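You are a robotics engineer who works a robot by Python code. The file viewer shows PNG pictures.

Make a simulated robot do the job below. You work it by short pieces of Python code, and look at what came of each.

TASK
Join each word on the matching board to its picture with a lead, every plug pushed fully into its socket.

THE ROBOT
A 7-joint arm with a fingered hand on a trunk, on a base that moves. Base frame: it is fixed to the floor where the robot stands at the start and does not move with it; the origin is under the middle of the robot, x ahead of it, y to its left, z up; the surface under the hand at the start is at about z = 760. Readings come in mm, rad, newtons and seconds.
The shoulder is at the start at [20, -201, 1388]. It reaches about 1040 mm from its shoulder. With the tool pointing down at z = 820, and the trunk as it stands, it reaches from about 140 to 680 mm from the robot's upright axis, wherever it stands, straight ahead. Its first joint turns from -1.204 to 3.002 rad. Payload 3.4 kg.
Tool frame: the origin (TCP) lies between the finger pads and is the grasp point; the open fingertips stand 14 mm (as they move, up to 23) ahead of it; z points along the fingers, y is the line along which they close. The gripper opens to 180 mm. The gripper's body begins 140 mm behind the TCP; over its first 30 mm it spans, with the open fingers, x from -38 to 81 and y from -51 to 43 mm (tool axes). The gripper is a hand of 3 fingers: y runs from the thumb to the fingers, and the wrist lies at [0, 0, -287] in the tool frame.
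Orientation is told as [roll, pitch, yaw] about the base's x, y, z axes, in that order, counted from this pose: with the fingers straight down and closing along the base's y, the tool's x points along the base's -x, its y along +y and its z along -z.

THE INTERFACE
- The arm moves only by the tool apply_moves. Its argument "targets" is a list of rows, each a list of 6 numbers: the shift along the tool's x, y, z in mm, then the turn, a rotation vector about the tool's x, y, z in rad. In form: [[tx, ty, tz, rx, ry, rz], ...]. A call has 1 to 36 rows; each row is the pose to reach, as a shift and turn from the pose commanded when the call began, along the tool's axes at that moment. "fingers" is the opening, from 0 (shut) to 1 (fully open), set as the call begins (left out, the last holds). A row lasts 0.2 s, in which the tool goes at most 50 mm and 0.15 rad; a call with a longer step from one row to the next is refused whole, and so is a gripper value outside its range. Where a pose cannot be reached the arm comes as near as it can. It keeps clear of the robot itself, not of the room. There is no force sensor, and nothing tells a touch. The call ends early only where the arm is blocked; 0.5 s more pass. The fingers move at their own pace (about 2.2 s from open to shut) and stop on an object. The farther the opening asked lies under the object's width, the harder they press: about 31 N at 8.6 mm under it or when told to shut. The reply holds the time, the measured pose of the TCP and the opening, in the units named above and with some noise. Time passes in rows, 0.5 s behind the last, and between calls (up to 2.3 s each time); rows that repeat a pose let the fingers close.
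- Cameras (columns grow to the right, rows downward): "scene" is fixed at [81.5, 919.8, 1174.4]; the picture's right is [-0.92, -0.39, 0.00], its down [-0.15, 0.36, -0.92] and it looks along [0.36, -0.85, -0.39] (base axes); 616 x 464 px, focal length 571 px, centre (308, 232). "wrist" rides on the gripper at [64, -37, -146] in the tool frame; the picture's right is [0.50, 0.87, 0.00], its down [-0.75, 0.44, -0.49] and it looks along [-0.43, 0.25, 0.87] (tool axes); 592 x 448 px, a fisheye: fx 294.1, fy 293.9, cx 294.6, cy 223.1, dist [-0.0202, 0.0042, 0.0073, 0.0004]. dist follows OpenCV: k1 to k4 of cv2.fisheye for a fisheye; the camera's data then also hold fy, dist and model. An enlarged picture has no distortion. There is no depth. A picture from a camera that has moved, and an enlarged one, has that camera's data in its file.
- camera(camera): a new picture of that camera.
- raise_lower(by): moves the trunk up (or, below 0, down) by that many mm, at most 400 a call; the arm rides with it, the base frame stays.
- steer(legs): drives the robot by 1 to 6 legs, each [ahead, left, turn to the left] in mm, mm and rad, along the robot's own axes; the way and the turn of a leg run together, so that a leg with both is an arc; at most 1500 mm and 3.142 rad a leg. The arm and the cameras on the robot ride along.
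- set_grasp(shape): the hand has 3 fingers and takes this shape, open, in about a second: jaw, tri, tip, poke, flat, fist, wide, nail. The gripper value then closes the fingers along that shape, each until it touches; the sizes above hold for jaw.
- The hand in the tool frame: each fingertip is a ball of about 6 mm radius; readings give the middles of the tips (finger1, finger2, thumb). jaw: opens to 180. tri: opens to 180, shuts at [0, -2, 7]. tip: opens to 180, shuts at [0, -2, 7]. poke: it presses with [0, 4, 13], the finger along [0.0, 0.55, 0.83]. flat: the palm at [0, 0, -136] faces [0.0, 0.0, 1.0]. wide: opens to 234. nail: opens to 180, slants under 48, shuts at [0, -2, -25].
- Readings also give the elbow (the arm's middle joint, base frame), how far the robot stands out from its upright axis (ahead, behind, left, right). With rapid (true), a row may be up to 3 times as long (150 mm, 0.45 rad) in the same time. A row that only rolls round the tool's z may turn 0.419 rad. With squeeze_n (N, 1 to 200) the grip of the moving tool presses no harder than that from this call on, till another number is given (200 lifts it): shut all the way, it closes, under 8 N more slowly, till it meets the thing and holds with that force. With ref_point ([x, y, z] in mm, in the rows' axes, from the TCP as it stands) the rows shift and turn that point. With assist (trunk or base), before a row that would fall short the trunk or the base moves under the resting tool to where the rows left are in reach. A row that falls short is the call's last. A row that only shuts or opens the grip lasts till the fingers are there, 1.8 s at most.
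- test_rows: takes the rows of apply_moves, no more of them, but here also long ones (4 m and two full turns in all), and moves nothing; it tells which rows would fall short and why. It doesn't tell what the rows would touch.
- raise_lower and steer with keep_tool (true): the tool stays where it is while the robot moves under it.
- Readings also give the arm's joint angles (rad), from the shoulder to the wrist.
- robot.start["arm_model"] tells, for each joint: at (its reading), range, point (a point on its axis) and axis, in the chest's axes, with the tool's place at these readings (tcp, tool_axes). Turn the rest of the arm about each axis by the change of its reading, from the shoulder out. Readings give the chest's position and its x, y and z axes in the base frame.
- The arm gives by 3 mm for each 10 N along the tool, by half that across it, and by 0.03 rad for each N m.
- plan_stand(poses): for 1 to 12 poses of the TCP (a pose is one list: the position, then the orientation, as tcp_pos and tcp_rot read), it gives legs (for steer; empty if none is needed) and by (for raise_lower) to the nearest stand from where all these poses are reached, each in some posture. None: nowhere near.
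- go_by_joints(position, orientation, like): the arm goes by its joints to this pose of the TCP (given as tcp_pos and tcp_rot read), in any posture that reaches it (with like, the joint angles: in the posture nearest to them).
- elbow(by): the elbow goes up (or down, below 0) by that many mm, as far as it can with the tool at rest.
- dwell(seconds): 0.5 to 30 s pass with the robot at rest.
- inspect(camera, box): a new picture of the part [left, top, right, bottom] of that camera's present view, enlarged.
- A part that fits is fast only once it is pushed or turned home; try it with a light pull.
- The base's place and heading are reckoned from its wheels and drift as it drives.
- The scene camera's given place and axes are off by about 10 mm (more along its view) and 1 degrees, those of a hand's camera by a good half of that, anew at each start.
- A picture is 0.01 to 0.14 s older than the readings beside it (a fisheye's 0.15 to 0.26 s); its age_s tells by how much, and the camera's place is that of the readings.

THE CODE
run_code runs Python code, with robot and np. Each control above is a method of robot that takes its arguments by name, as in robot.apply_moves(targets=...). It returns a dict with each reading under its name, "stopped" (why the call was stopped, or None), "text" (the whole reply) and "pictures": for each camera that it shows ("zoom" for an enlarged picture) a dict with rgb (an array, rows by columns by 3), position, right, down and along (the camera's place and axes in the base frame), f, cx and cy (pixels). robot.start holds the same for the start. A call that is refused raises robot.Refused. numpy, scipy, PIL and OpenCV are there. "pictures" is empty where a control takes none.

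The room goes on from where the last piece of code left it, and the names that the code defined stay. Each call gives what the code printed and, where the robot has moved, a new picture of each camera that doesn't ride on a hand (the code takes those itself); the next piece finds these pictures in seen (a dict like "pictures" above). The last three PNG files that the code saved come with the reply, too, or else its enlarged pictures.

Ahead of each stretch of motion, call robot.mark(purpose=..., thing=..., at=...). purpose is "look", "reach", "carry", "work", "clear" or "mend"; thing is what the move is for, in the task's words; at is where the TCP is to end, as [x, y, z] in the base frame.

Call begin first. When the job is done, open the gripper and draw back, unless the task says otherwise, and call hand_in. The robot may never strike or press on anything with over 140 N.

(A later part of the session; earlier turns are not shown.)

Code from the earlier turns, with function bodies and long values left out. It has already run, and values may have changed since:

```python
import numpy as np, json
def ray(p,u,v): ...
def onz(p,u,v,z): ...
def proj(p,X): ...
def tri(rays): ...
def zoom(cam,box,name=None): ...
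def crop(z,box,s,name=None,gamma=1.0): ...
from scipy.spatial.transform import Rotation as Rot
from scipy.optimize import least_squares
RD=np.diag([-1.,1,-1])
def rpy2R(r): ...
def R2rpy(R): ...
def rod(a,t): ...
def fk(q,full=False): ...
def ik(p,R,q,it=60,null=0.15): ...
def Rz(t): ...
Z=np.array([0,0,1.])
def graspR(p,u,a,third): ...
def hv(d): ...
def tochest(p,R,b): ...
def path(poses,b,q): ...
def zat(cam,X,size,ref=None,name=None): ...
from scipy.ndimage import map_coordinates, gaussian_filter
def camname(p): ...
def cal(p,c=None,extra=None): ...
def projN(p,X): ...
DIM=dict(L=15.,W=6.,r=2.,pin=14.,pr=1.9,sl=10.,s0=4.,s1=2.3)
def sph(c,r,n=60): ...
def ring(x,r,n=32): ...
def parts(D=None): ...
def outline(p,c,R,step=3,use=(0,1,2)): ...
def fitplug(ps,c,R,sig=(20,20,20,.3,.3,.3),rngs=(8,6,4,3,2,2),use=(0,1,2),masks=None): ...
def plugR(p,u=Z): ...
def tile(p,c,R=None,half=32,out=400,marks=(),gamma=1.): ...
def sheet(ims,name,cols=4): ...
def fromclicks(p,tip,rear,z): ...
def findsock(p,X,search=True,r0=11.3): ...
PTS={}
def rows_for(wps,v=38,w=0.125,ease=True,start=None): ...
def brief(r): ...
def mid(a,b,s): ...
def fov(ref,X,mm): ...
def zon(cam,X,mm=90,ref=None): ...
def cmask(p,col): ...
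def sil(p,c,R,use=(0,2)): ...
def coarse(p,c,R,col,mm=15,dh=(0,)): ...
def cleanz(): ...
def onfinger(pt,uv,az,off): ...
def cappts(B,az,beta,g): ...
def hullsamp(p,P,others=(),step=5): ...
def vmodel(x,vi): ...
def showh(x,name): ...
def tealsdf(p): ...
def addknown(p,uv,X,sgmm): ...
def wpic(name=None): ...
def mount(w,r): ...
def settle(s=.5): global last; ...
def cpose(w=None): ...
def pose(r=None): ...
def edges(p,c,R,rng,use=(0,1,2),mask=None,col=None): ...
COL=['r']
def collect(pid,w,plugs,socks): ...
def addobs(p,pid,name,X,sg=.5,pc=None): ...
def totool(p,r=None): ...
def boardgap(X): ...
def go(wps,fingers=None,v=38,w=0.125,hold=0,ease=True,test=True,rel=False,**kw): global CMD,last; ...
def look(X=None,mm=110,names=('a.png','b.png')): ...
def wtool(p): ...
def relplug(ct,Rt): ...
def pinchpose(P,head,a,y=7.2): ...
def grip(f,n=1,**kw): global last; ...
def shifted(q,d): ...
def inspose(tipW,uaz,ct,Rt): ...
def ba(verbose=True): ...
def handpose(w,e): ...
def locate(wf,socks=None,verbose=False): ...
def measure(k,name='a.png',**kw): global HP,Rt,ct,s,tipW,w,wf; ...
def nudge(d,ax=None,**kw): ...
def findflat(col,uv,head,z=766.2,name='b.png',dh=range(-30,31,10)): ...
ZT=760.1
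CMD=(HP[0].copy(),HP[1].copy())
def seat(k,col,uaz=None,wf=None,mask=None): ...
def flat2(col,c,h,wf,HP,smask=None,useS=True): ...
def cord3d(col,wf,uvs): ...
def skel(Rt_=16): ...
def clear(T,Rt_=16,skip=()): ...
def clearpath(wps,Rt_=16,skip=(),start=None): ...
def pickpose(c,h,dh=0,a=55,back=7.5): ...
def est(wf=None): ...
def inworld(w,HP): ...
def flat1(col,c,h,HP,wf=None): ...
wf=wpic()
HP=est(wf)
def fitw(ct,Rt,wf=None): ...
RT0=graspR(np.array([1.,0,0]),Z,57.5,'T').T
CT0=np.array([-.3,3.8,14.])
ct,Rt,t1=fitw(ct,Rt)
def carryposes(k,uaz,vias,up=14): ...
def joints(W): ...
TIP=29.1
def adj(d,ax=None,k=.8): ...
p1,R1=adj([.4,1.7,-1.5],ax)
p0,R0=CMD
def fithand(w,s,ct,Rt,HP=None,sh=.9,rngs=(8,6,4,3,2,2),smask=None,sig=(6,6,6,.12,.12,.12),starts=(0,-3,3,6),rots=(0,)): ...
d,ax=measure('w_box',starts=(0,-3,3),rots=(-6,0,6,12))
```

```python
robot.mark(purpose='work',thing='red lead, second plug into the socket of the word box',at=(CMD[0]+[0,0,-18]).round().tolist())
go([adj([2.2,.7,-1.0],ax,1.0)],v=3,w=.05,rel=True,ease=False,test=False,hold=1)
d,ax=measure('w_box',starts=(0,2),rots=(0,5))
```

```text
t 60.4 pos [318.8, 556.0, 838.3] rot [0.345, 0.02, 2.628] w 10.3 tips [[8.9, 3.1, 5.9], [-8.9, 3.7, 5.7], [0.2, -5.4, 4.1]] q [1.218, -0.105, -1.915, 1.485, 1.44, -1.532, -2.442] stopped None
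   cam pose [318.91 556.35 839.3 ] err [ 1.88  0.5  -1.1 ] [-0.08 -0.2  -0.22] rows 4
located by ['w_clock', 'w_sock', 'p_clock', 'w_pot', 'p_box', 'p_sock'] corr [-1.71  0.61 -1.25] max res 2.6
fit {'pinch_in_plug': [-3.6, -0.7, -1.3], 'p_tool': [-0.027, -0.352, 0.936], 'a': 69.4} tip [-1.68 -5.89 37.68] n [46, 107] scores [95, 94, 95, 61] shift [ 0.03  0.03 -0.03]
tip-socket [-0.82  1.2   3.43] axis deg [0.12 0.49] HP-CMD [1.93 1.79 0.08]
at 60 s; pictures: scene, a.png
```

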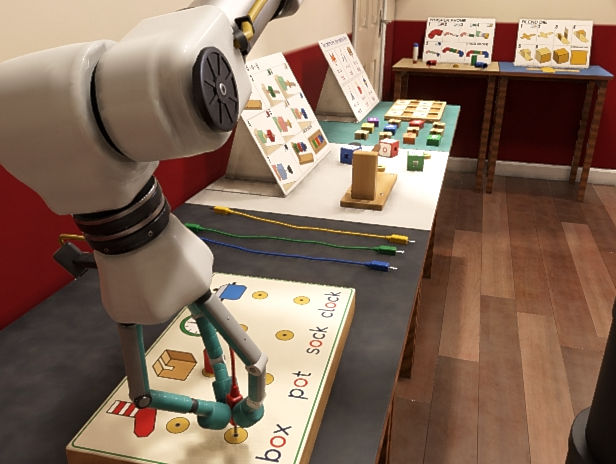

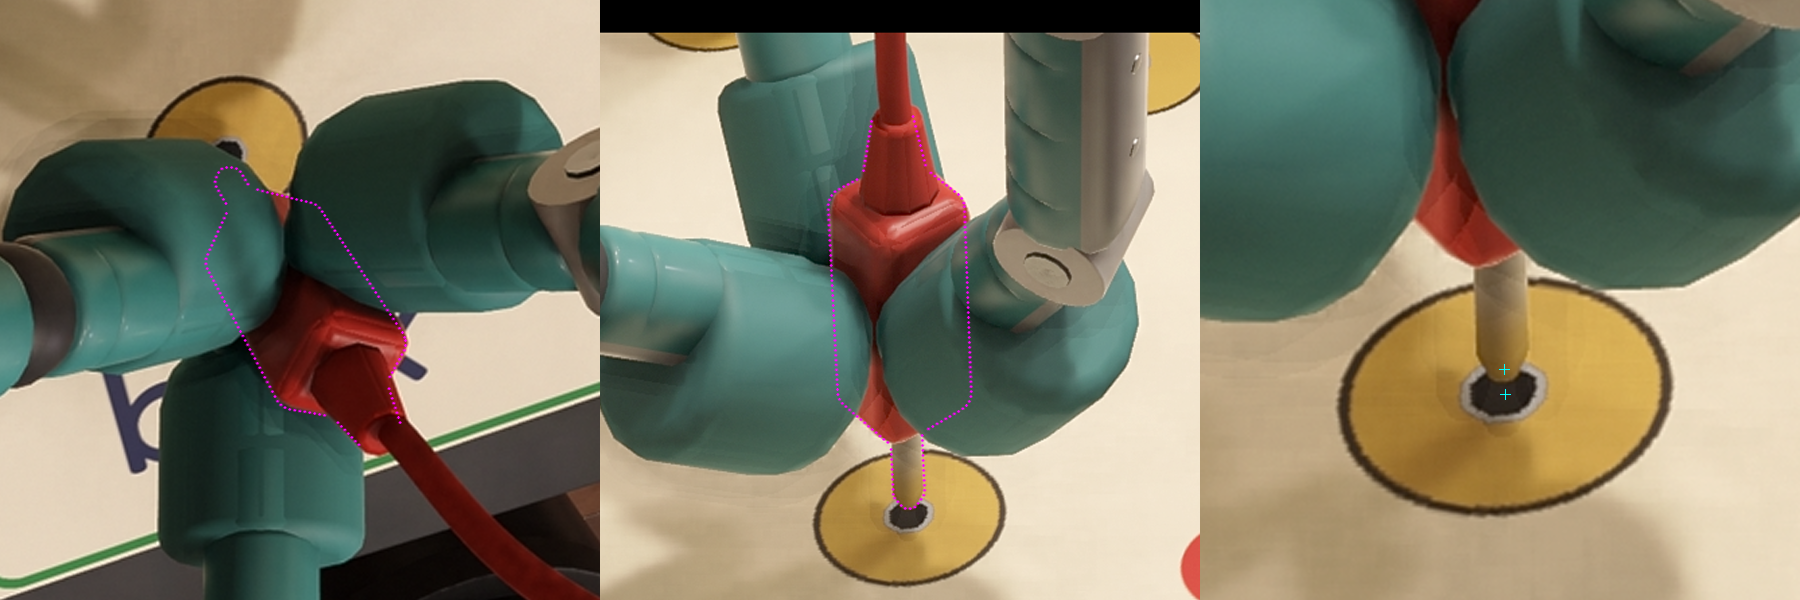

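```python
p1,R1=adj([.7,-1.0,-1.0])
go([(p1,R1),(p1+[0,0,-10],R1)],v=2.3,rel=True,ease=False,test=False)
d,ax=measure('w_box',starts=(0,),rots=(0,4,-4))
```

```text
t 61.8 pos [319.4, 554.0, 830.8] rot [0.35, 0.019, 2.626] w 10.3 tips [[8.9, 3.1, 5.9], [-8.9, 3.7, 5.7], [0.3, -4.0, 3.5]] q [1.204, -0.108, -1.923, 1.466, 1.433, -1.522, -2.456] stopped None
   cam pose [318.59 555.52 830.95] err [0.86 0.67 1.56] [-0.13 -0.01 -0.08] rows 6
located by ['w_clock', 'w_sock', 'p_clock', 'w_pot', 'p_box', 'p_sock'] corr [ 0.26 -0.36 -0.83] max res 0.6
fit {'pinch_in_plug': [-2.6, -0.4, -0.5], 'p_tool': [-0.031, -0.393, 0.919], 'a': 66.8} tip [-1.38 -6.09 36.43] n [46, 90] scores [90, 60, 90] shift [ 0.03  0.13 -0.05]
tip-socket [ 0.12 -0.47 -4.52] axis deg [1.08 3.08] HP-CMD [1.67 0.56 2.03]
at 62 s; pictures: scene, a.png
```

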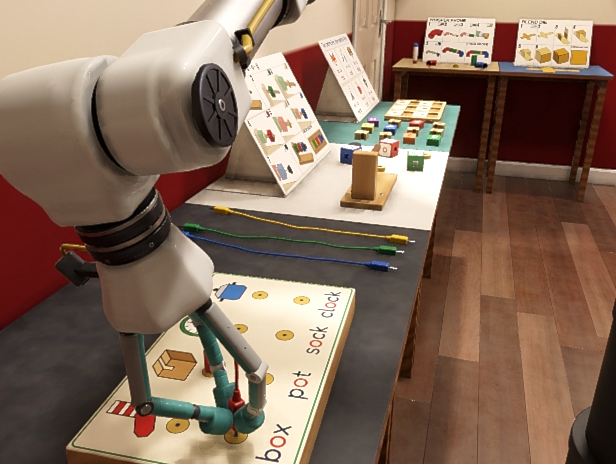

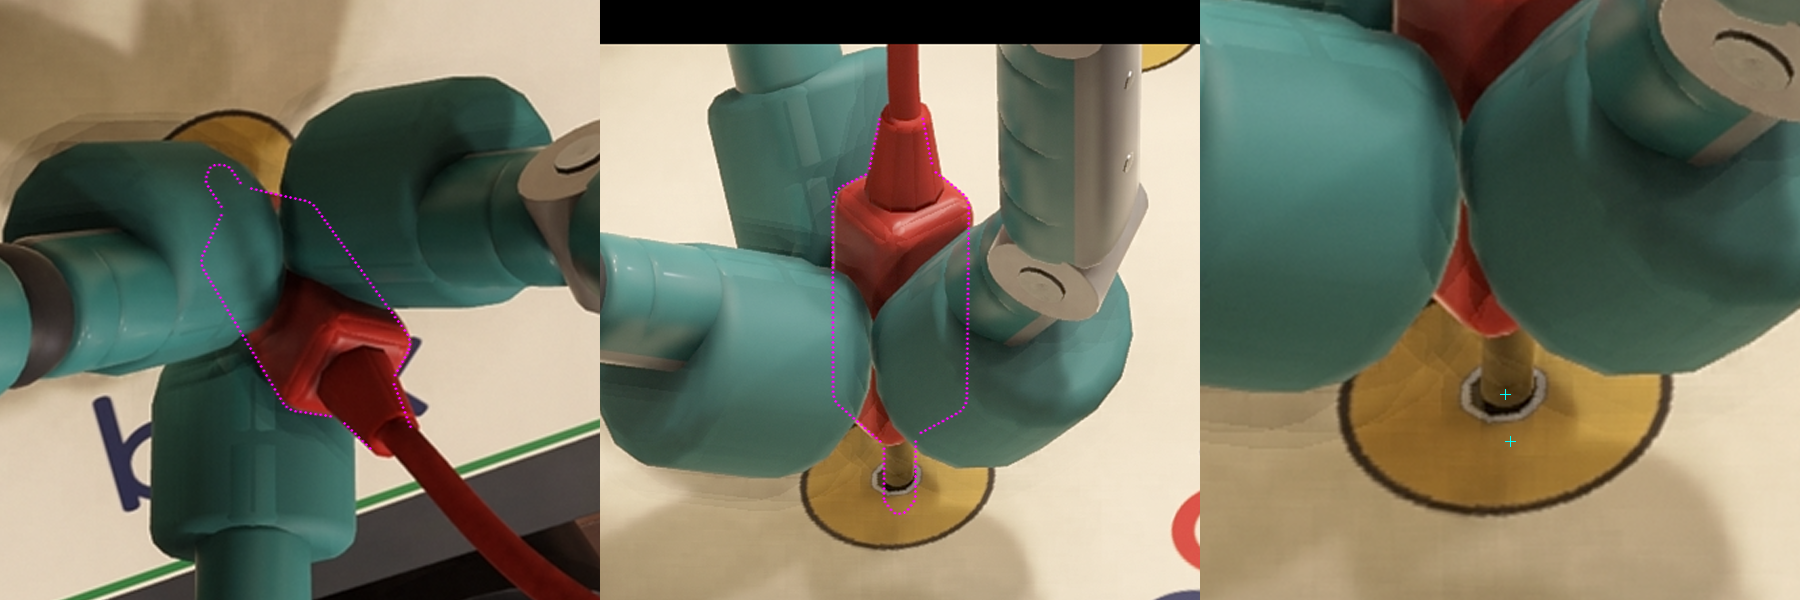

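```python
p1,R1=adj([.3,1.3,-3])
go([(p1,R1),(p1+[0,0,-12],R1)],v=3.2,rel=True,ease=False,test=False)
d,ax=measure('w_box',starts=(0,-2),rots=(0,4,-4))
```

```text
t 63.2 pos [321.4, 556.7, 816.4] rot [0.345, 0.022, 2.627] w 10.6 tips [[9.1, 2.3, 5.5], [-9.6, 2.9, 6.1], [-0.2, -0.4, 2.1]] q [1.182, -0.124, -1.936, 1.419, 1.419, -1.508, -2.475] stopped None
   cam pose [322.91 558.4  818.04] err [4.88 2.26 3.65] [-0.13 -0.02 -0.08] rows 5
located by ['w_clock', 'w_sock', 'p_clock', 'w_pot', 'p_box', 'p_sock'] corr [ 0.24  2.4  -0.43] max res 0.7
fit {'pinch_in_plug': [0.1, -0.6, 1.3], 'p_tool': [0.002, -0.416, 0.909], 'a': 65.4} tip [-0.37 -4.06 34.43] n [34, 75] scores [42, 20, 67, 50, 20, 52] shift [ 0.03 -0.01 -0.02]
tip-socket [  2.17   1.31 -13.46] axis deg [3.39 3.41] HP-CMD [3.21 2.58 5.49]
at 63 s; pictures: scene, a.png
```

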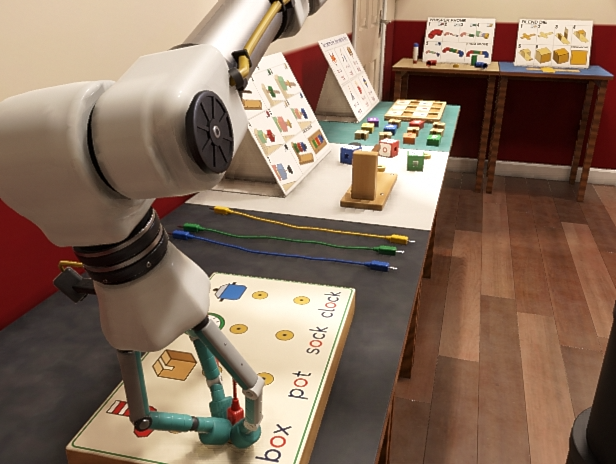

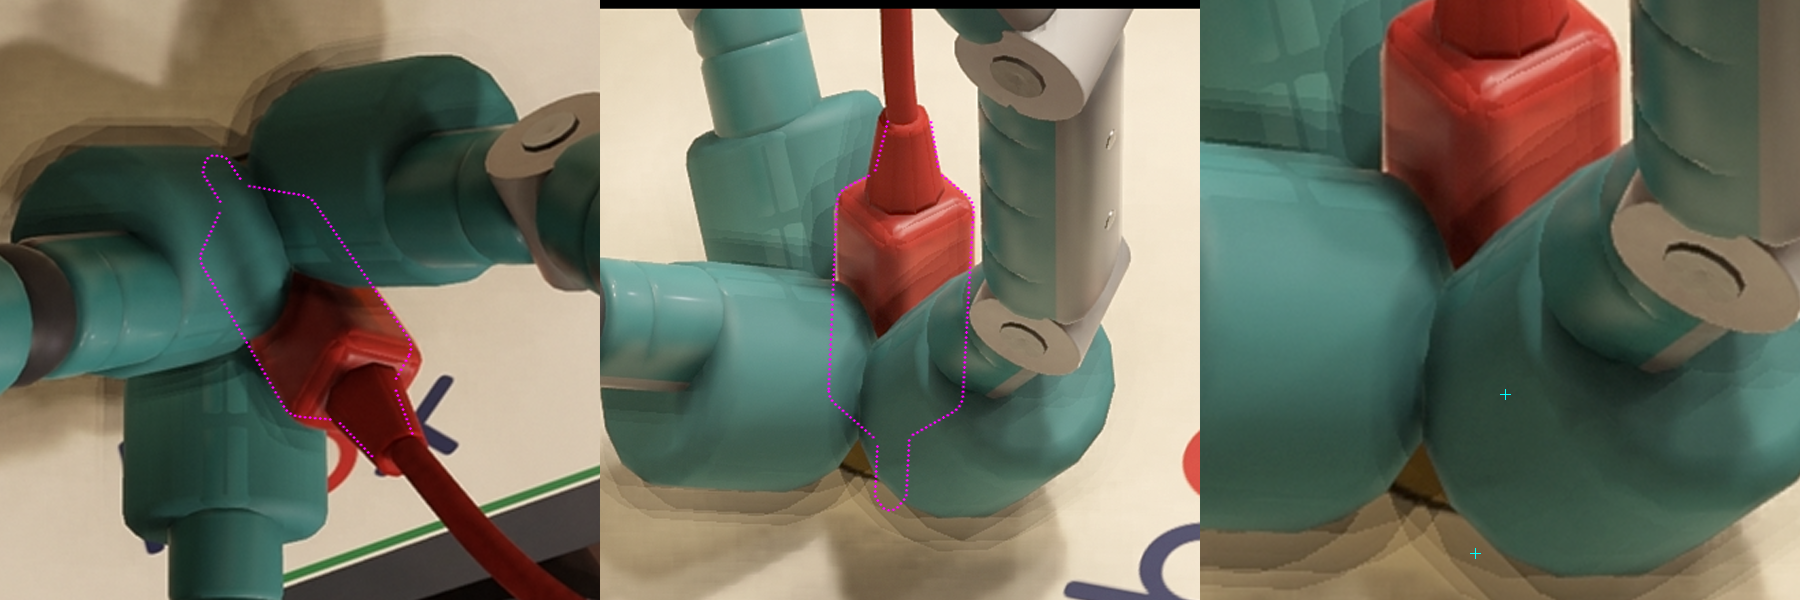

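```python
t1=seat('w_box','r'); sheet([t1],'a.png')
```

```text
w_box gap under body 1.18 xy [-0.27 -0.17] tilt [0.66 0.86] {'n': [70], 'rms': np.float64(0.45333773104813657)}
at 63 s; pictures: a.png
```

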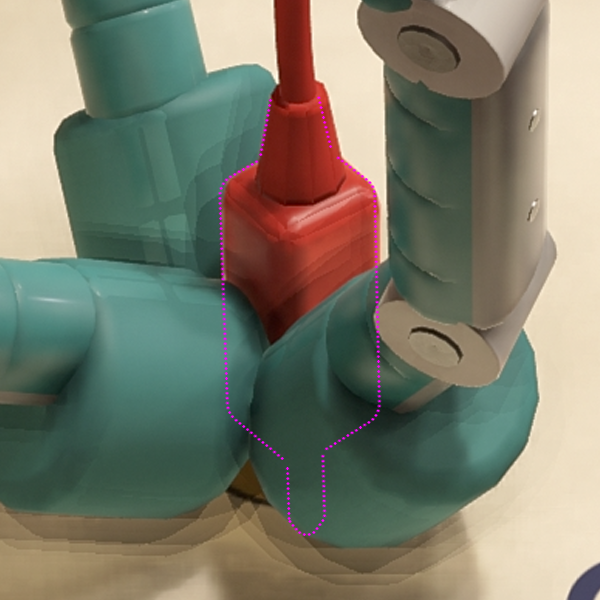

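```python
def seat2(k,col,wf,HP,uazs=range(0,90,15),smask=None):
    COL[0]=col; X=PTS[k]; qs=cal(zon('scene',X+[0,0,18],90)); qw=inworld(zon('wrist',X+[0,0,18],90,wf),HP); best=None
    for u in uazs:
        R0=plugR(-Z,hv(u))
        def f(x):
            R=Rot.from_rotvec(x[3:6]).as_matrix()@R0; return X+np.r_[x[:2],0]-R[:,0]*(15+x[2]),R
        for g in (0,2):
            x=np.array([0,0,g,0,0,0.]); sg=np.array([.3,.3,5,.06,.06,.3])
            for rng in (12,8,6,4,3,2,2):
                ob=[edges(qw,*f(x),rng,use=(0,2)),edges(qs,*f(x),rng,use=(0,2),mask=smask)]
                def err(x):
                    c,R=f(x); return [((projN(p,c+P@R.T)[0]-E_)*N).sum(1) for p,(P,N,E_) in zip((qw,qs),ob) if len(P)]
                def res(x):
                    e=np.concatenate(err(x)); kk=rng/4; return np.r_[np.sign(e)*kk*np.sqrt(np.log1p((e/kk)**2))/1.5,x/sg]
                x=least_squares(res,x,x_scale=[1,1,1,.03,.03,.03]).x
            sc_=sum(np.exp(-.5*(a/.7)**2).sum() for a in err(x))
            if best is None or sc_>best[0]: best=(sc_,x.copy(),f(x))
    sc_,x,(c,R)=best; print(k,'gap',round(float(x[2]),2),'xy',x[:2],'tilt',R[:2,0]*57.3,'score',int(sc_))
    return x[2],R[:,0],[tile(qw,c,R,34,600,gamma=.8),tile(qs,c,R,34,600,gamma=.8)]
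g,ax,ims=seat2('w_box','r',wf,HP,(55,65,75)); sheet(ims,'a.png')
```

```text
w_box gap 2.75 xy [-0.08  0.25] tilt [0.   3.43] score 77
at 63 s; pictures: a.png
```

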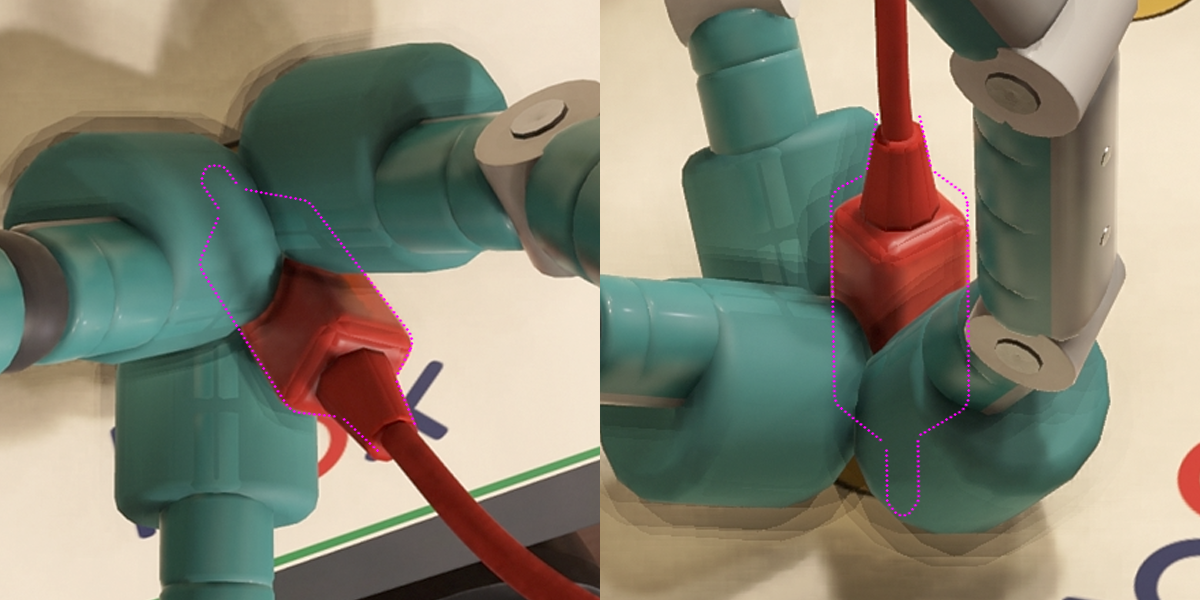

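```python
nudge([-.3,0,-1.5],hold=1)
wf=wpic(); HP,n=locate(wf); print(HP[0]-CMD[0])
g,ax,ims=seat2('w_box','r',wf,HP,(55,65,75)); sheet(ims+[seat('w_box','r')],'a.png')
```

```text
t 63.6 pos [321.4, 556.7, 816.1] rot [0.343, 0.022, 2.627] w 10.6 tips [[9.1, 2.3, 5.5], [-9.6, 2.9, 6.1], [-0.2, -0.4, 2.1]] q [1.182, -0.122, -1.936, 1.419, 1.417, -1.506, -2.477] stopped None
   cam pose [322.83 558.5  817.81] err [5.1  2.35 4.92] [-0.08 -0.07 -0.06] rows 2
located by ['w_clock', 'w_sock', 'p_clock', 'w_pot', 'p_box', 'p_sock'] corr [-0.45  0.99  0.98] max res 1.0
[3.62 2.74 4.7 ]
w_box gap 0.26 xy [0.08 0.33] tilt [0.67 3.71] score 82
w_box gap under body 0.93 xy [-0.27 -0.17] tilt [0.57 0.76] {'n': [70], 'rms': np.float64(0.44298885522209086)}
at 64 s; pictures: scene, a.png
```

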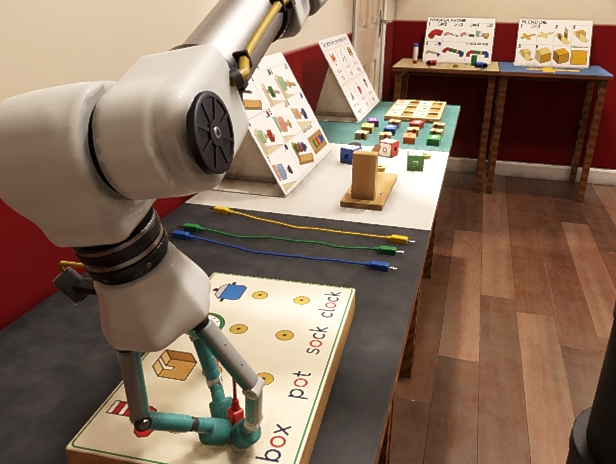

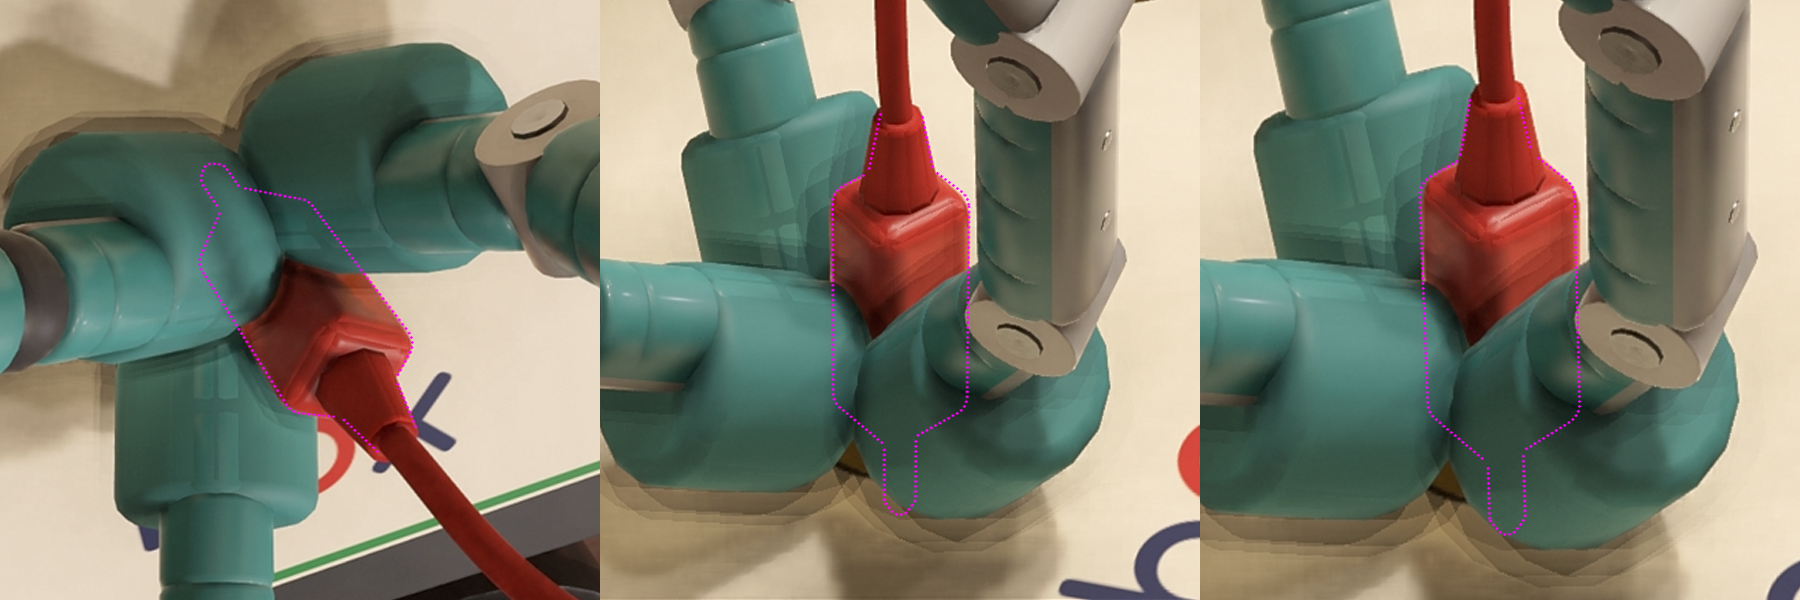

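```python
nudge([.6,1.6,-.5],hold=2)
robot.mark(purpose='clear',thing='red lead, second plug',at=(CMD[0]+[0,0,12]).round().tolist())
p0,R0=CMD
go([(p0+[0,0,3],R0),(p0+[1,2,14],R0)],fingers=0.17,squeeze_n=13,v=4,rel=True,ease=False,test=False)
wf=wpic('b.png'); HP,n=locate(wf); print(HP[0]-CMD[0])
g,ax,ims=seat2('w_box','r',wf,HP,(55,65,75)); sheet(ims+[seat('w_box','r')],'a.png')
```

```text
t 64.4 pos [321.9, 559.7, 815.5] rot [0.345, 0.022, 2.627] w 9.6 tips [[7.6, -2.2, 4.8], [-9.1, 3.0, 6.1], [0.1, 0.8, 2.5]] q [1.178, -0.127, -1.936, 1.41, 1.415, -1.506, -2.48] stopped None
   cam pose [321.36 559.08 815.96] err [3.03 1.34 3.57] [-0.15 -0.07 -0.03] rows 3
t 65.7 pos [321.0, 560.0, 826.1] rot [0.345, 0.022, 2.627] w 32.5 tips [[19.5, 10.6, 7.0], [-19.1, 10.6, 7.2], [-0.1, -22.8, 7.1]] q [1.192, -0.12, -1.923, 1.436, 1.424, -1.522, -2.466] stopped None
   cam pose [321.24 559.16 825.96] err [ 1.91 -0.59 -0.43] [-0.06 -0.03 -0.08] rows 4
located by ['w_clock', 'w_sock', 'p_clock', 'w_pot', 'p_box', 'w_box', 'p_sock'] corr [-0.73  0.   -0.19] max res 0.6
[ 1.98  0.08 -0.47]
w_box gap 0.44 xy [ 0.13 -0.02] tilt [0.21 0.53] score 179
w_box gap under body 0.65 xy [0.   0.01] tilt [0.65 0.25] {'n': [128], 'rms': np.float64(0.21249482891162735)}
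at 66 s; pictures: scene, b.png, a.png
```

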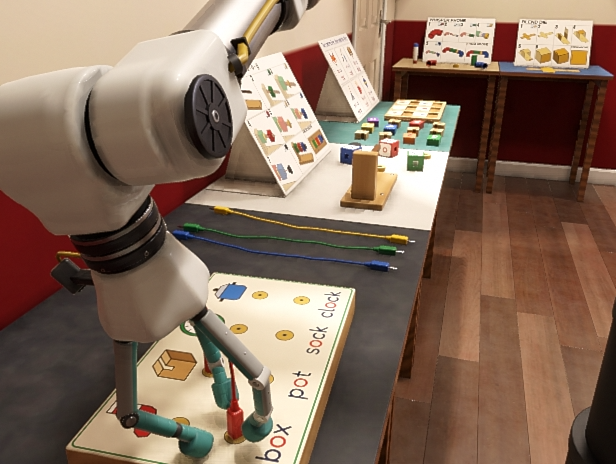

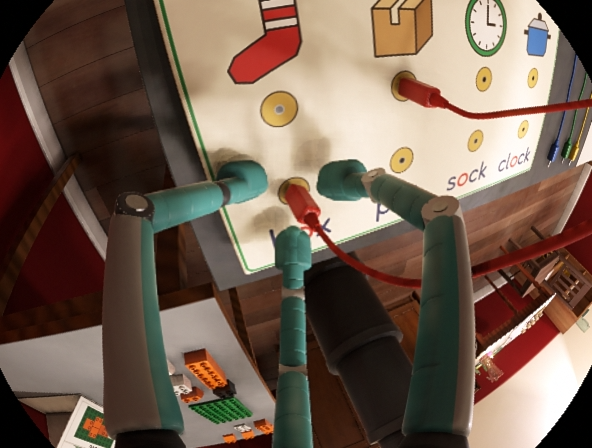

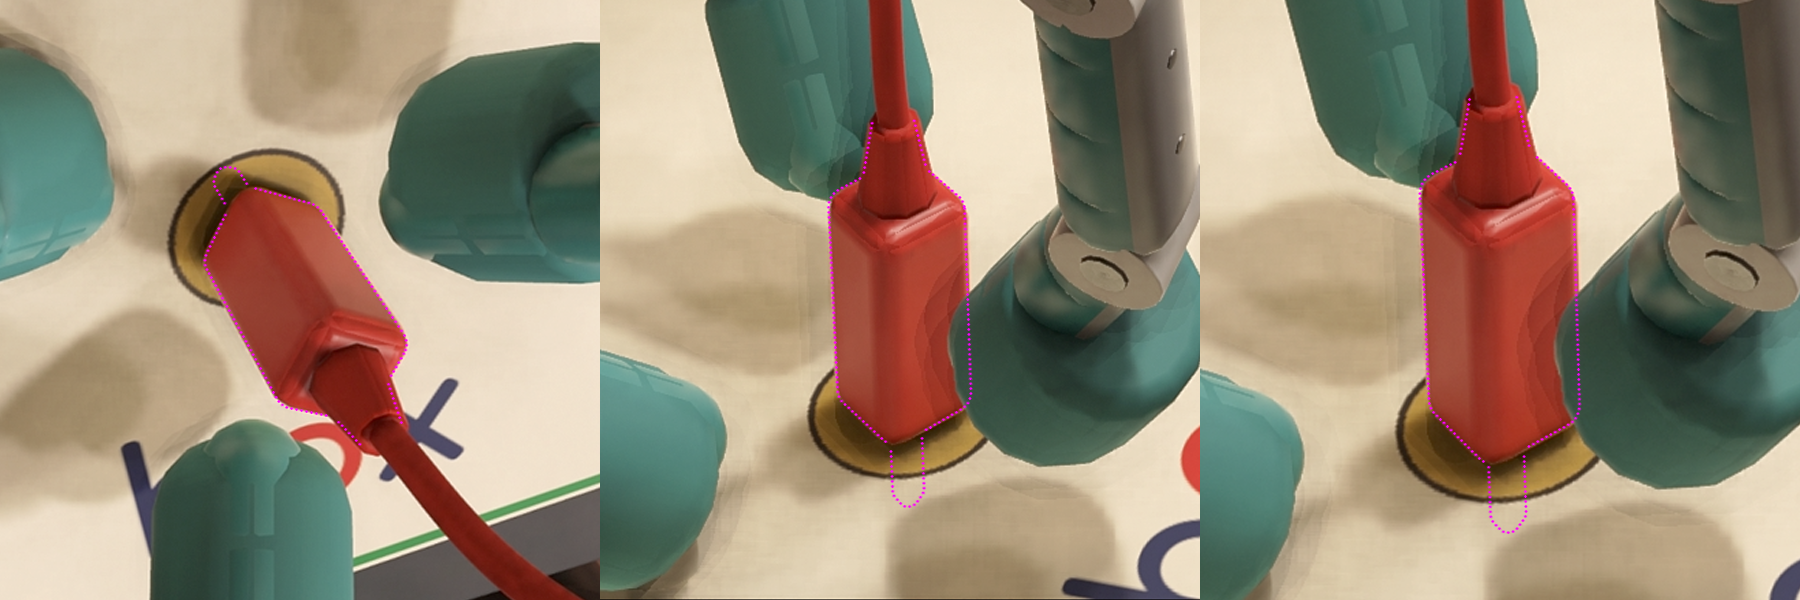

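```python
def seat3(k,col,wf=None,HP=None,uazs=range(0,90,15),rep=1):
    COL[0]=col; X=PTS[k]; qs_=[]
    cams=[cal(zon('scene',X+[0,0,15],90))]+([inworld(zon('wrist',X+[0,0,15],90,wf),HP)] if wf is not None else [])
    for q in cams:
        Y,n,e,r_=findsock(q,X,search=False,r0=10.65)
        if n>25: q=shifted(q,X-Y)
        print('  ring',(Y-X)[:2],n,round(e,2),round(r_,2)); q.pop('_sm',None); qs_.append(q)
    best=None
    for u in uazs:
        R0=plugR(-Z,hv(u))
        def f(x):
            R=Rot.from_rotvec(x[3:6]).as_matrix()@R0; return X+np.r_[x[:2],0]-R[:,0]*(15+x[2]),R
        x=np.zeros(6); sg=np.array([.2,.2,5,.03,.03,.3])
        for rng in (12,8,6,4,3,2,2):
            ob=[edges(q,*f(x),rng,use=(0,2)) for q in qs_]
            def err(x):
                c,R=f(x); return [((projN(p,c+P@R.T)[0]-E_)*N).sum(1) for p,(P,N,E_) in zip(qs_,ob) if len(P)]
            def res(x):
                e=np.concatenate(err(x)); kk=rng/4; return np.r_[np.sign(e)*kk*np.sqrt(np.log1p((e/kk)**2))/1.5,x/sg]
            x=least_squares(res,x,x_scale=[1,1,1,.03,.03,.03]).x
        sc_=sum(np.exp(-.5*(a/.7)**2).sum() for a in err(x))
        if best is None or sc_>best[0]: best=(sc_,x.copy(),f(x))
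    sc_,x,(c,R)=best; print(k,'gap',round(float(x[2]),2),'xy',x[:2],'tilt',R[:2,0]*57.3,'score',int(sc_))
    return [tile(q,c,R,30,450,gamma=.8) for q in qs_]
ims=seat3('w_box','r',wf,HP,(55,70))+seat3('p_box','r',wf,HP,(0,10)); sheet(ims,'a.png')
```

```text
ring [-0.   -0.02] 47 0.03 10.73
  ring [-0.01  0.02] 65 0.03 10.73
w_box gap 0.38 xy [ 0.13 -0.04] tilt [0.15 0.51] score 176
  ring [-0.11 -0.12] 37 0.05 10.79
  ring [0.02 0.03] 68 0.05 10.66
p_box gap 0.63 xy [0.19 0.18] tilt [-0.1  -1.02] score 127
at 66 s; pictures: a.png
```

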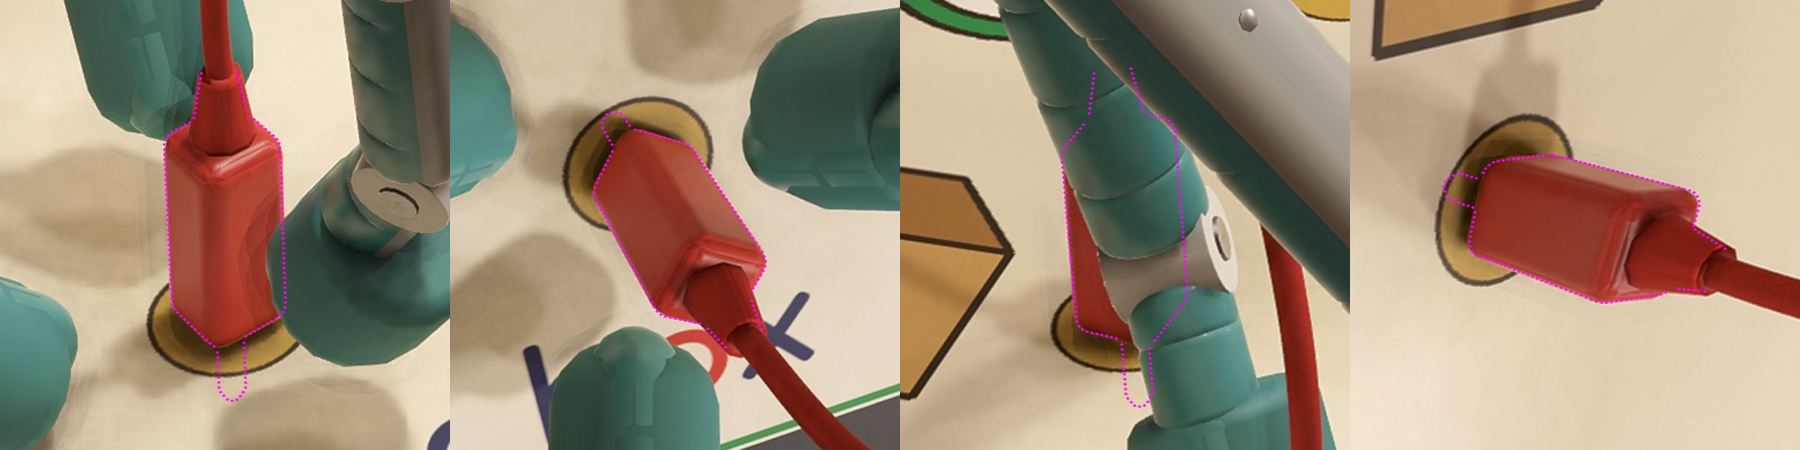

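```python
STAND=['p_box','w_box']
CMD=(HP[0].copy(),HP[1].copy())
def handR(ydir,lean_az,lean):
    R=Rz(np.radians(ydir-90))@RD; return rod(np.cross(Z,hv(lean_az)),np.radians(lean))@R
b1=(CMD[0]+[18,28,75],CMD[1]); b2=(np.array([420,580,1010.]),handR(200,60,8)); b3=(np.array([500,430,1030.]),handR(130,0,5))
print(robot.test_rows(targets=rows_for([b1,b2,b3],38,.125,True,CMD))['text']); joints([b1,b2,b3])
robot.mark(purpose='clear',thing='red lead',at=b3[0].round().tolist())
go([b1,b2,b3],fingers=0.115,rel=True)
wf=wpic('a.png'); sA=zoom('scene',[60,200,400,456],'b.png')
```

```text
every row is in reach
fingertips at the last pose, as now bent (base frame): [[477.0, 425.0, 1024.0], [506.0, 450.0, 1022.0], [513.0, 412.0, 1021.0]]
   [ 1.26 -0.15 -1.79  1.44  1.48 -1.65 -2.47] 0.0
   [ 1.47  0.03 -1.69  1.61  1.54 -1.57 -1.82] 0.0
   [ 1.45  0.44 -1.59  1.75  1.54 -1.53 -0.88] 0.0
t 71.0 pos [499.3, 429.5, 1028.7] rot [0.056, 0.071, 0.702] w 20.5 tips [[15.0, 8.0, 8.1], [-13.9, 8.8, 7.7], [-0.4, -17.1, 7.1]] q [1.449, 0.431, -1.583, 1.744, 1.532, -1.546, -0.876] stopped None
   cam pose [ 498.16  428.06 1030.92] err [-1.84 -1.94  0.92] [-0.24  0.15  0.06] rows 20
at 71 s; pictures: scene, a.png, b.png
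```

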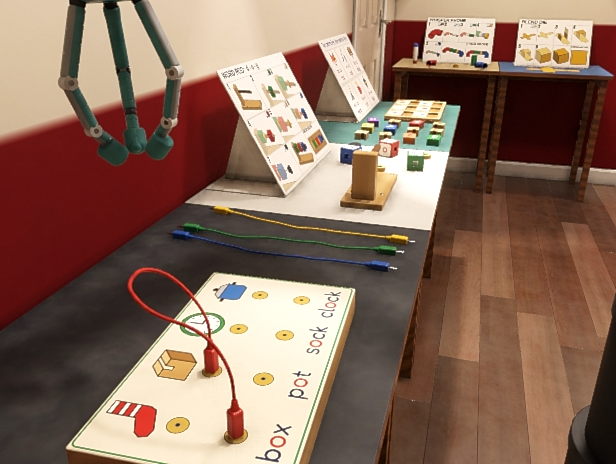

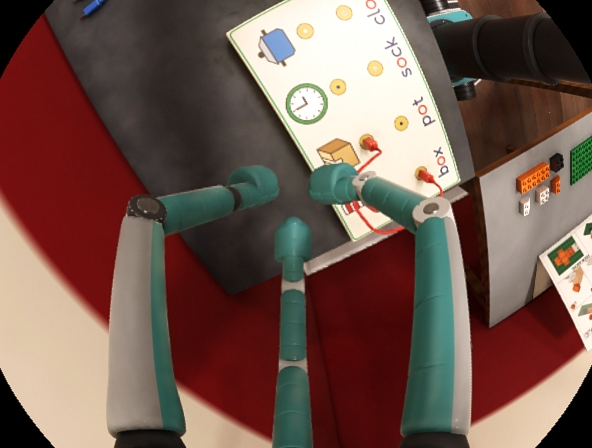

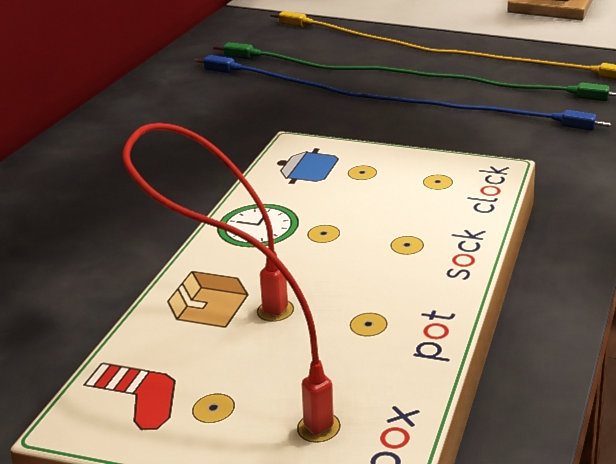

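```python
def cordcloud(col,wf,HP=None,box=None,xmax=640):
    """points on the cord seen by both cameras, by shape fit of a spline to both colour masks"""
    qs=cal(zoom('scene',box or [40,150,440,452])); return qs
zw_=zoom('wrist',[320,120,470,270],'a.png')
cord3d('r',wf,[(438,184),(441,192),(402,228),(392,231),(383,232),(370,227),(361,216),(357,206),(362,168),(372,160),(379,152)])
```

```text
(438, 184) [[394.0, 460.0, 1007.0], [361.0, 496.0, 943.0], [360.0, 497.0, 941.0], [301.0, 563.0, 827.0]]
(441, 192) [[392.0, 467.0, 1007.0], [362.0, 502.0, 949.0], [361.0, 504.0, 947.0], [323.0, 548.0, 875.0], [299.0, 577.0, 829.0]]
(402, 228) [[421.0, 503.0, 981.0], [409.0, 531.0, 942.0], [404.0, 541.0, 928.0], [399.0, 552.0, 912.0], [373.0, 611.0, 830.0]]
(392, 231) [[453.0, 443.0, 1065.0], [452.0, 446.0, 1061.0], [428.0, 508.0, 973.0], [419.0, 532.0, 939.0], [417.0, 538.0, 931.0], [415.0, 542.0, 925.0], [413.0, 549.0, 916.0], [392.0, 603.0, 839.0]]
(383, 232) [[456.0, 447.0, 1057.0], [436.0, 508.0, 969.0], [426.0, 537.0, 928.0], [424.0, 544.0, 918.0], [405.0, 601.0, 837.0]]
(370, 227) [[461.0, 443.0, 1053.0], [445.0, 503.0, 962.0], [436.0, 534.0, 915.0], [435.0, 539.0, 908.0], [420.0, 593.0, 824.0]]
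(361, 216) [[465.0, 434.0, 1055.0], [450.0, 490.0, 960.0], [444.0, 513.0, 920.0], [443.0, 517.0, 914.0], [441.0, 524.0, 903.0], [427.0, 576.0, 814.0]]
(357, 206) [[469.0, 415.0, 1079.0], [468.0, 420.0, 1070.0], [467.0, 424.0, 1062.0], [466.0, 427.0, 1056.0], [451.0, 479.0, 960.0], [445.0, 501.0, 919.0], [443.0, 507.0, 909.0], [443.0, 510.0, 903.0], [441.0, 517.0, 890.0], [427.0, 566.0, 800.0]]
(362, 168) [[440.0, 442.0, 972.0], [439.0, 445.0, 964.0], [436.0, 450.0, 952.0], [425.0, 473.0, 896.0], [417.0, 487.0, 859.0]]
(372, 160) [[433.0, 435.0, 980.0], [418.0, 458.0, 922.0], [415.0, 463.0, 910.0], [409.0, 471.0, 888.0], [408.0, 472.0, 884.0], [401.0, 484.0, 853.0]]
(379, 152) [[427.0, 429.0, 985.0], [407.0, 455.0, 915.0], [406.0, 456.0, 912.0], [405.0, 457.0, 909.0], [393.0, 473.0, 864.0], [392.0, 474.0, 861.0], [390.0, 476.0, 856.0], [389.0, 478.0, 852.0], [378.0, 491.0, 815.0]]
at 71 s; pictures: a.png
```

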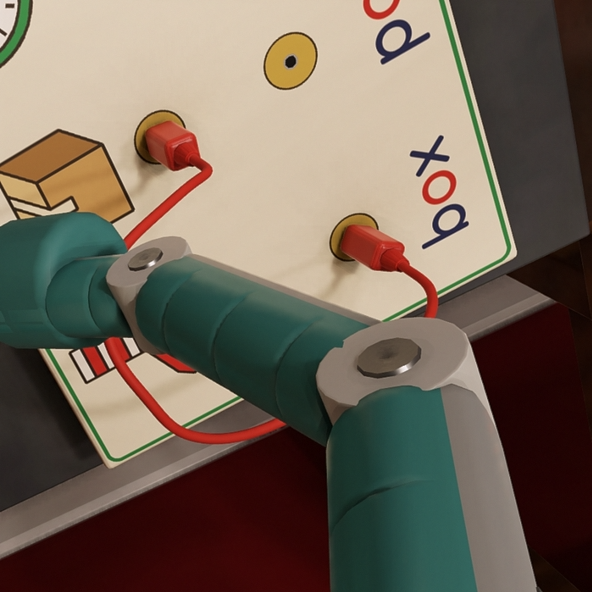

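```python
HP,n=locate(wf); print(HP[0]-CMD[0])
cB,hB=PTS['bN'].copy(),183.5
tg=pickpose(cB,hB,0,back=7); pre=(tg[0]+[4,0,24],tg[1])
m1=(np.array([440,270,975.]),handR(65,0,22)); m2=(tg[0]+[35,20,85],mid(m1,tg,.8)[1])
print(clearpath([m1,m2,pre]),clear(tg)); joints([m1,m2,pre])
robot.mark(purpose='reach',thing='blue lead, first plug',at=tg[0].round().tolist())
go([m1,m2,pre],rel=True,hold=1)
wf=wpic('b.png')
def estz(wf):
    HP=est(wf); return HP
HP=est(wf); c2,h2,R2,t1=flat1('b',cB,hB,HP,wf); print(c2-cB)
s=zon('scene',cB+[10,0,10],110); sheet([t1,tile(cal(s),cB,plugR(hv(hB)),45,600,gamma=.7)],'a.png')
```

```text
located by [] corr [0. 0. 0.] max res None
[-1.84 -1.94  0.92]
{'table': 24.0} {'table': 0.0}
   [ 1.31  0.73 -1.56  1.77  1.7  -1.62 -0.02] 0.0
   [ 1.07  0.72 -1.61  1.3   1.75 -1.84  0.4 ] 0.0
   [ 0.91  0.61 -1.52  1.02  1.69 -1.88  0.44] 0.0
t 75.7 pos [327.4, 86.7, 799.4] rot [-0.962, 0.002, -1.511] w 20.5 tips [[15.0, 8.0, 8.1], [-13.9, 8.8, 7.7], [-0.4, -17.1, 7.1]] q [1.044, 0.597, -1.796, 1.011, 1.876, -1.77, 0.419] stopped None
   cam pose [328.26  86.59 800.57] err [-0.57 -1.54 -0.61] [ 0.18  0.07 -0.08] rows 22
flat [316.94  88.04 766.1 ] -175.9 {'n': [117], 'rms': np.float64(0.49056766453886347)} pinch in plug [-8.93  1.84 23.81]
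[ 0.95  0.45 -0.08]
at 76 s; pictures: scene, b.png, a.png
```

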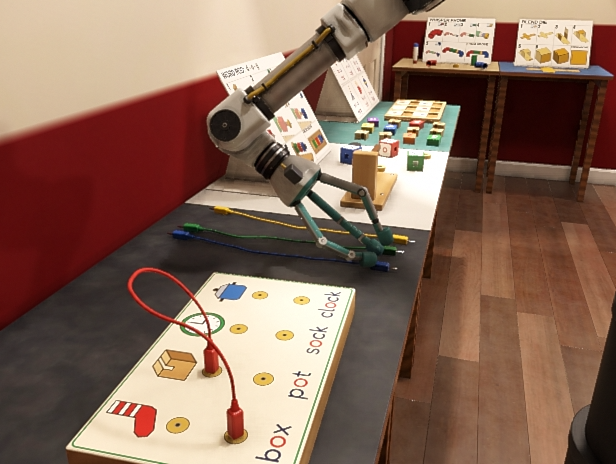

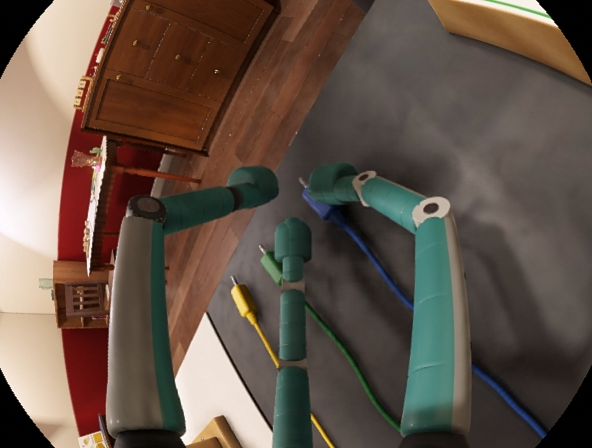

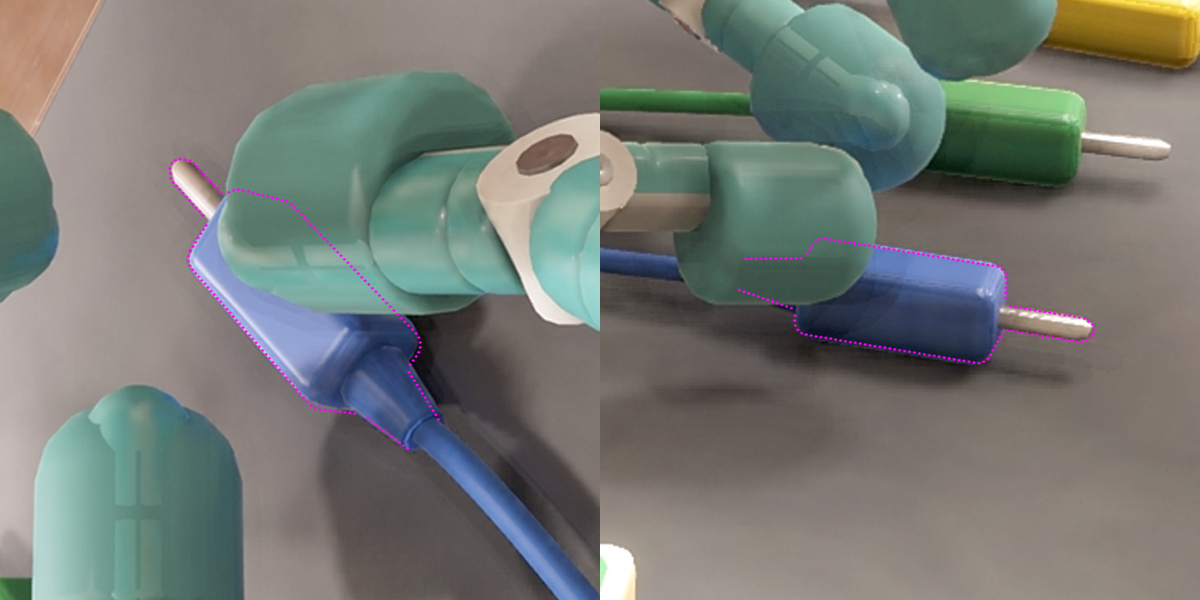

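```python
def lower_on(col,c2,h2,HP,head=None,back=6.5,ball=6.9):
    global ct,Rt
    head=h2 if head is None else head
    tg=pinchpose(c2*[1,1,0]-back*hv(h2)+[0,0,ZT+ball],head,55); dl=tg[0]-HP[0]; Rn=tg[1]@HP[1].T@CMD[1]
    go([(CMD[0]+dl*[1,1,.45],Rn),(CMD[0]+dl,Rn)],v=6,rel=True,ease=False,test=False,hold=1)
    wf=wpic(); HP=est(wf); c,h,R,t1=flat1(col,c2,h2,HP,wf); ct,Rt=HP[1].T@(c-HP[0]),HP[1].T@R
    return R.T@(HP[0]+HP[1]@[0,7.2,7.3]-c),t1
def take(label,at):
    grip(0.02,squeeze_n=12); robot.mark(purpose='carry',thing=label,at=[float(round(a)) for a in at])
    go([(CMD[0]+[0,0,20],CMD[1])],v=7,rel=True,hold=0,ease=False,test=False)
pp,t1=lower_on('b',c2,h2,HP,183.5)
ims=[t1]
if abs(pp[1])<2.2 and -10<pp[0]<-2 and pp[2]<2.6:
    take('blue lead, first plug to the word sock',PTS['w_sock']+[-10,0,48])
    w=zon('wrist',pose()[0],110); s=zon('scene',pose()[0]+[-5,0,-10],100)
    ct,Rt,im2,_=fithand(w,s,CT0,RT0,est(),sh=.7,starts=(0,-3,3),rots=(0,-4,4)); ims+=im2
sheet(ims,'a.png',3)
```

```text
t 76.9 pos [325.6, 89.0, 777.9] rot [-0.961, -0.001, -1.51] w 20.9 tips [[15.0, 8.0, 8.1], [-15.5, 7.7, 7.2], [-0.4, -17.1, 7.1]] q [1.004, 0.543, -1.791, 0.916, 1.855, -1.756, 0.384] stopped None
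   cam pose [327.47  89.65 778.38] err [ 1.2  -0.45  0.09] [-0.03  0.03 -0.13] rows 5
flat [317.37  87.68 766.1 ] -175.7 {'n': [133], 'rms': np.float64(0.49474501927106107)} pinch in plug [-7.41 -0.99  1.94]
t 78.3 pos [325.4, 89.1, 777.6] rot [-0.957, -0.004, -1.51] w 12.1 tips [[9.7, 3.7, 5.7], [-9.6, 4.7, 6.0], [0.2, -5.3, 3.7]] q [1.004, 0.543, -1.791, 0.918, 1.854, -1.754, 0.384] stopped None
t 79.4 pos [325.9, 88.8, 797.5] rot [-0.957, -0.004, -1.508] w 12.2 tips [[9.7, 3.7, 5.7], [-9.6, 4.7, 6.0], [0.2, -5.3, 3.7]] q [1.052, 0.595, -1.82, 1.023, 1.887, -1.754, 0.431] stopped None
   cam pose [326.14  89.51 797.39] err [-0.13 -0.59 -0.89] [-0.03  0.1  -0.03] rows 3
fit {'pinch_in_plug': [-8.4, -0.6, -0.4], 'p_tool': [0.015, -0.514, 0.858], 'a': 59.1} tip [ -0.01 -12.85  39.47] n [54, 87] scores [99, 97, 98, 98, 96, 98, 98, 99, 97] shift [0.04 0.12 0.01]
at 79 s; pictures: scene, a.png
```

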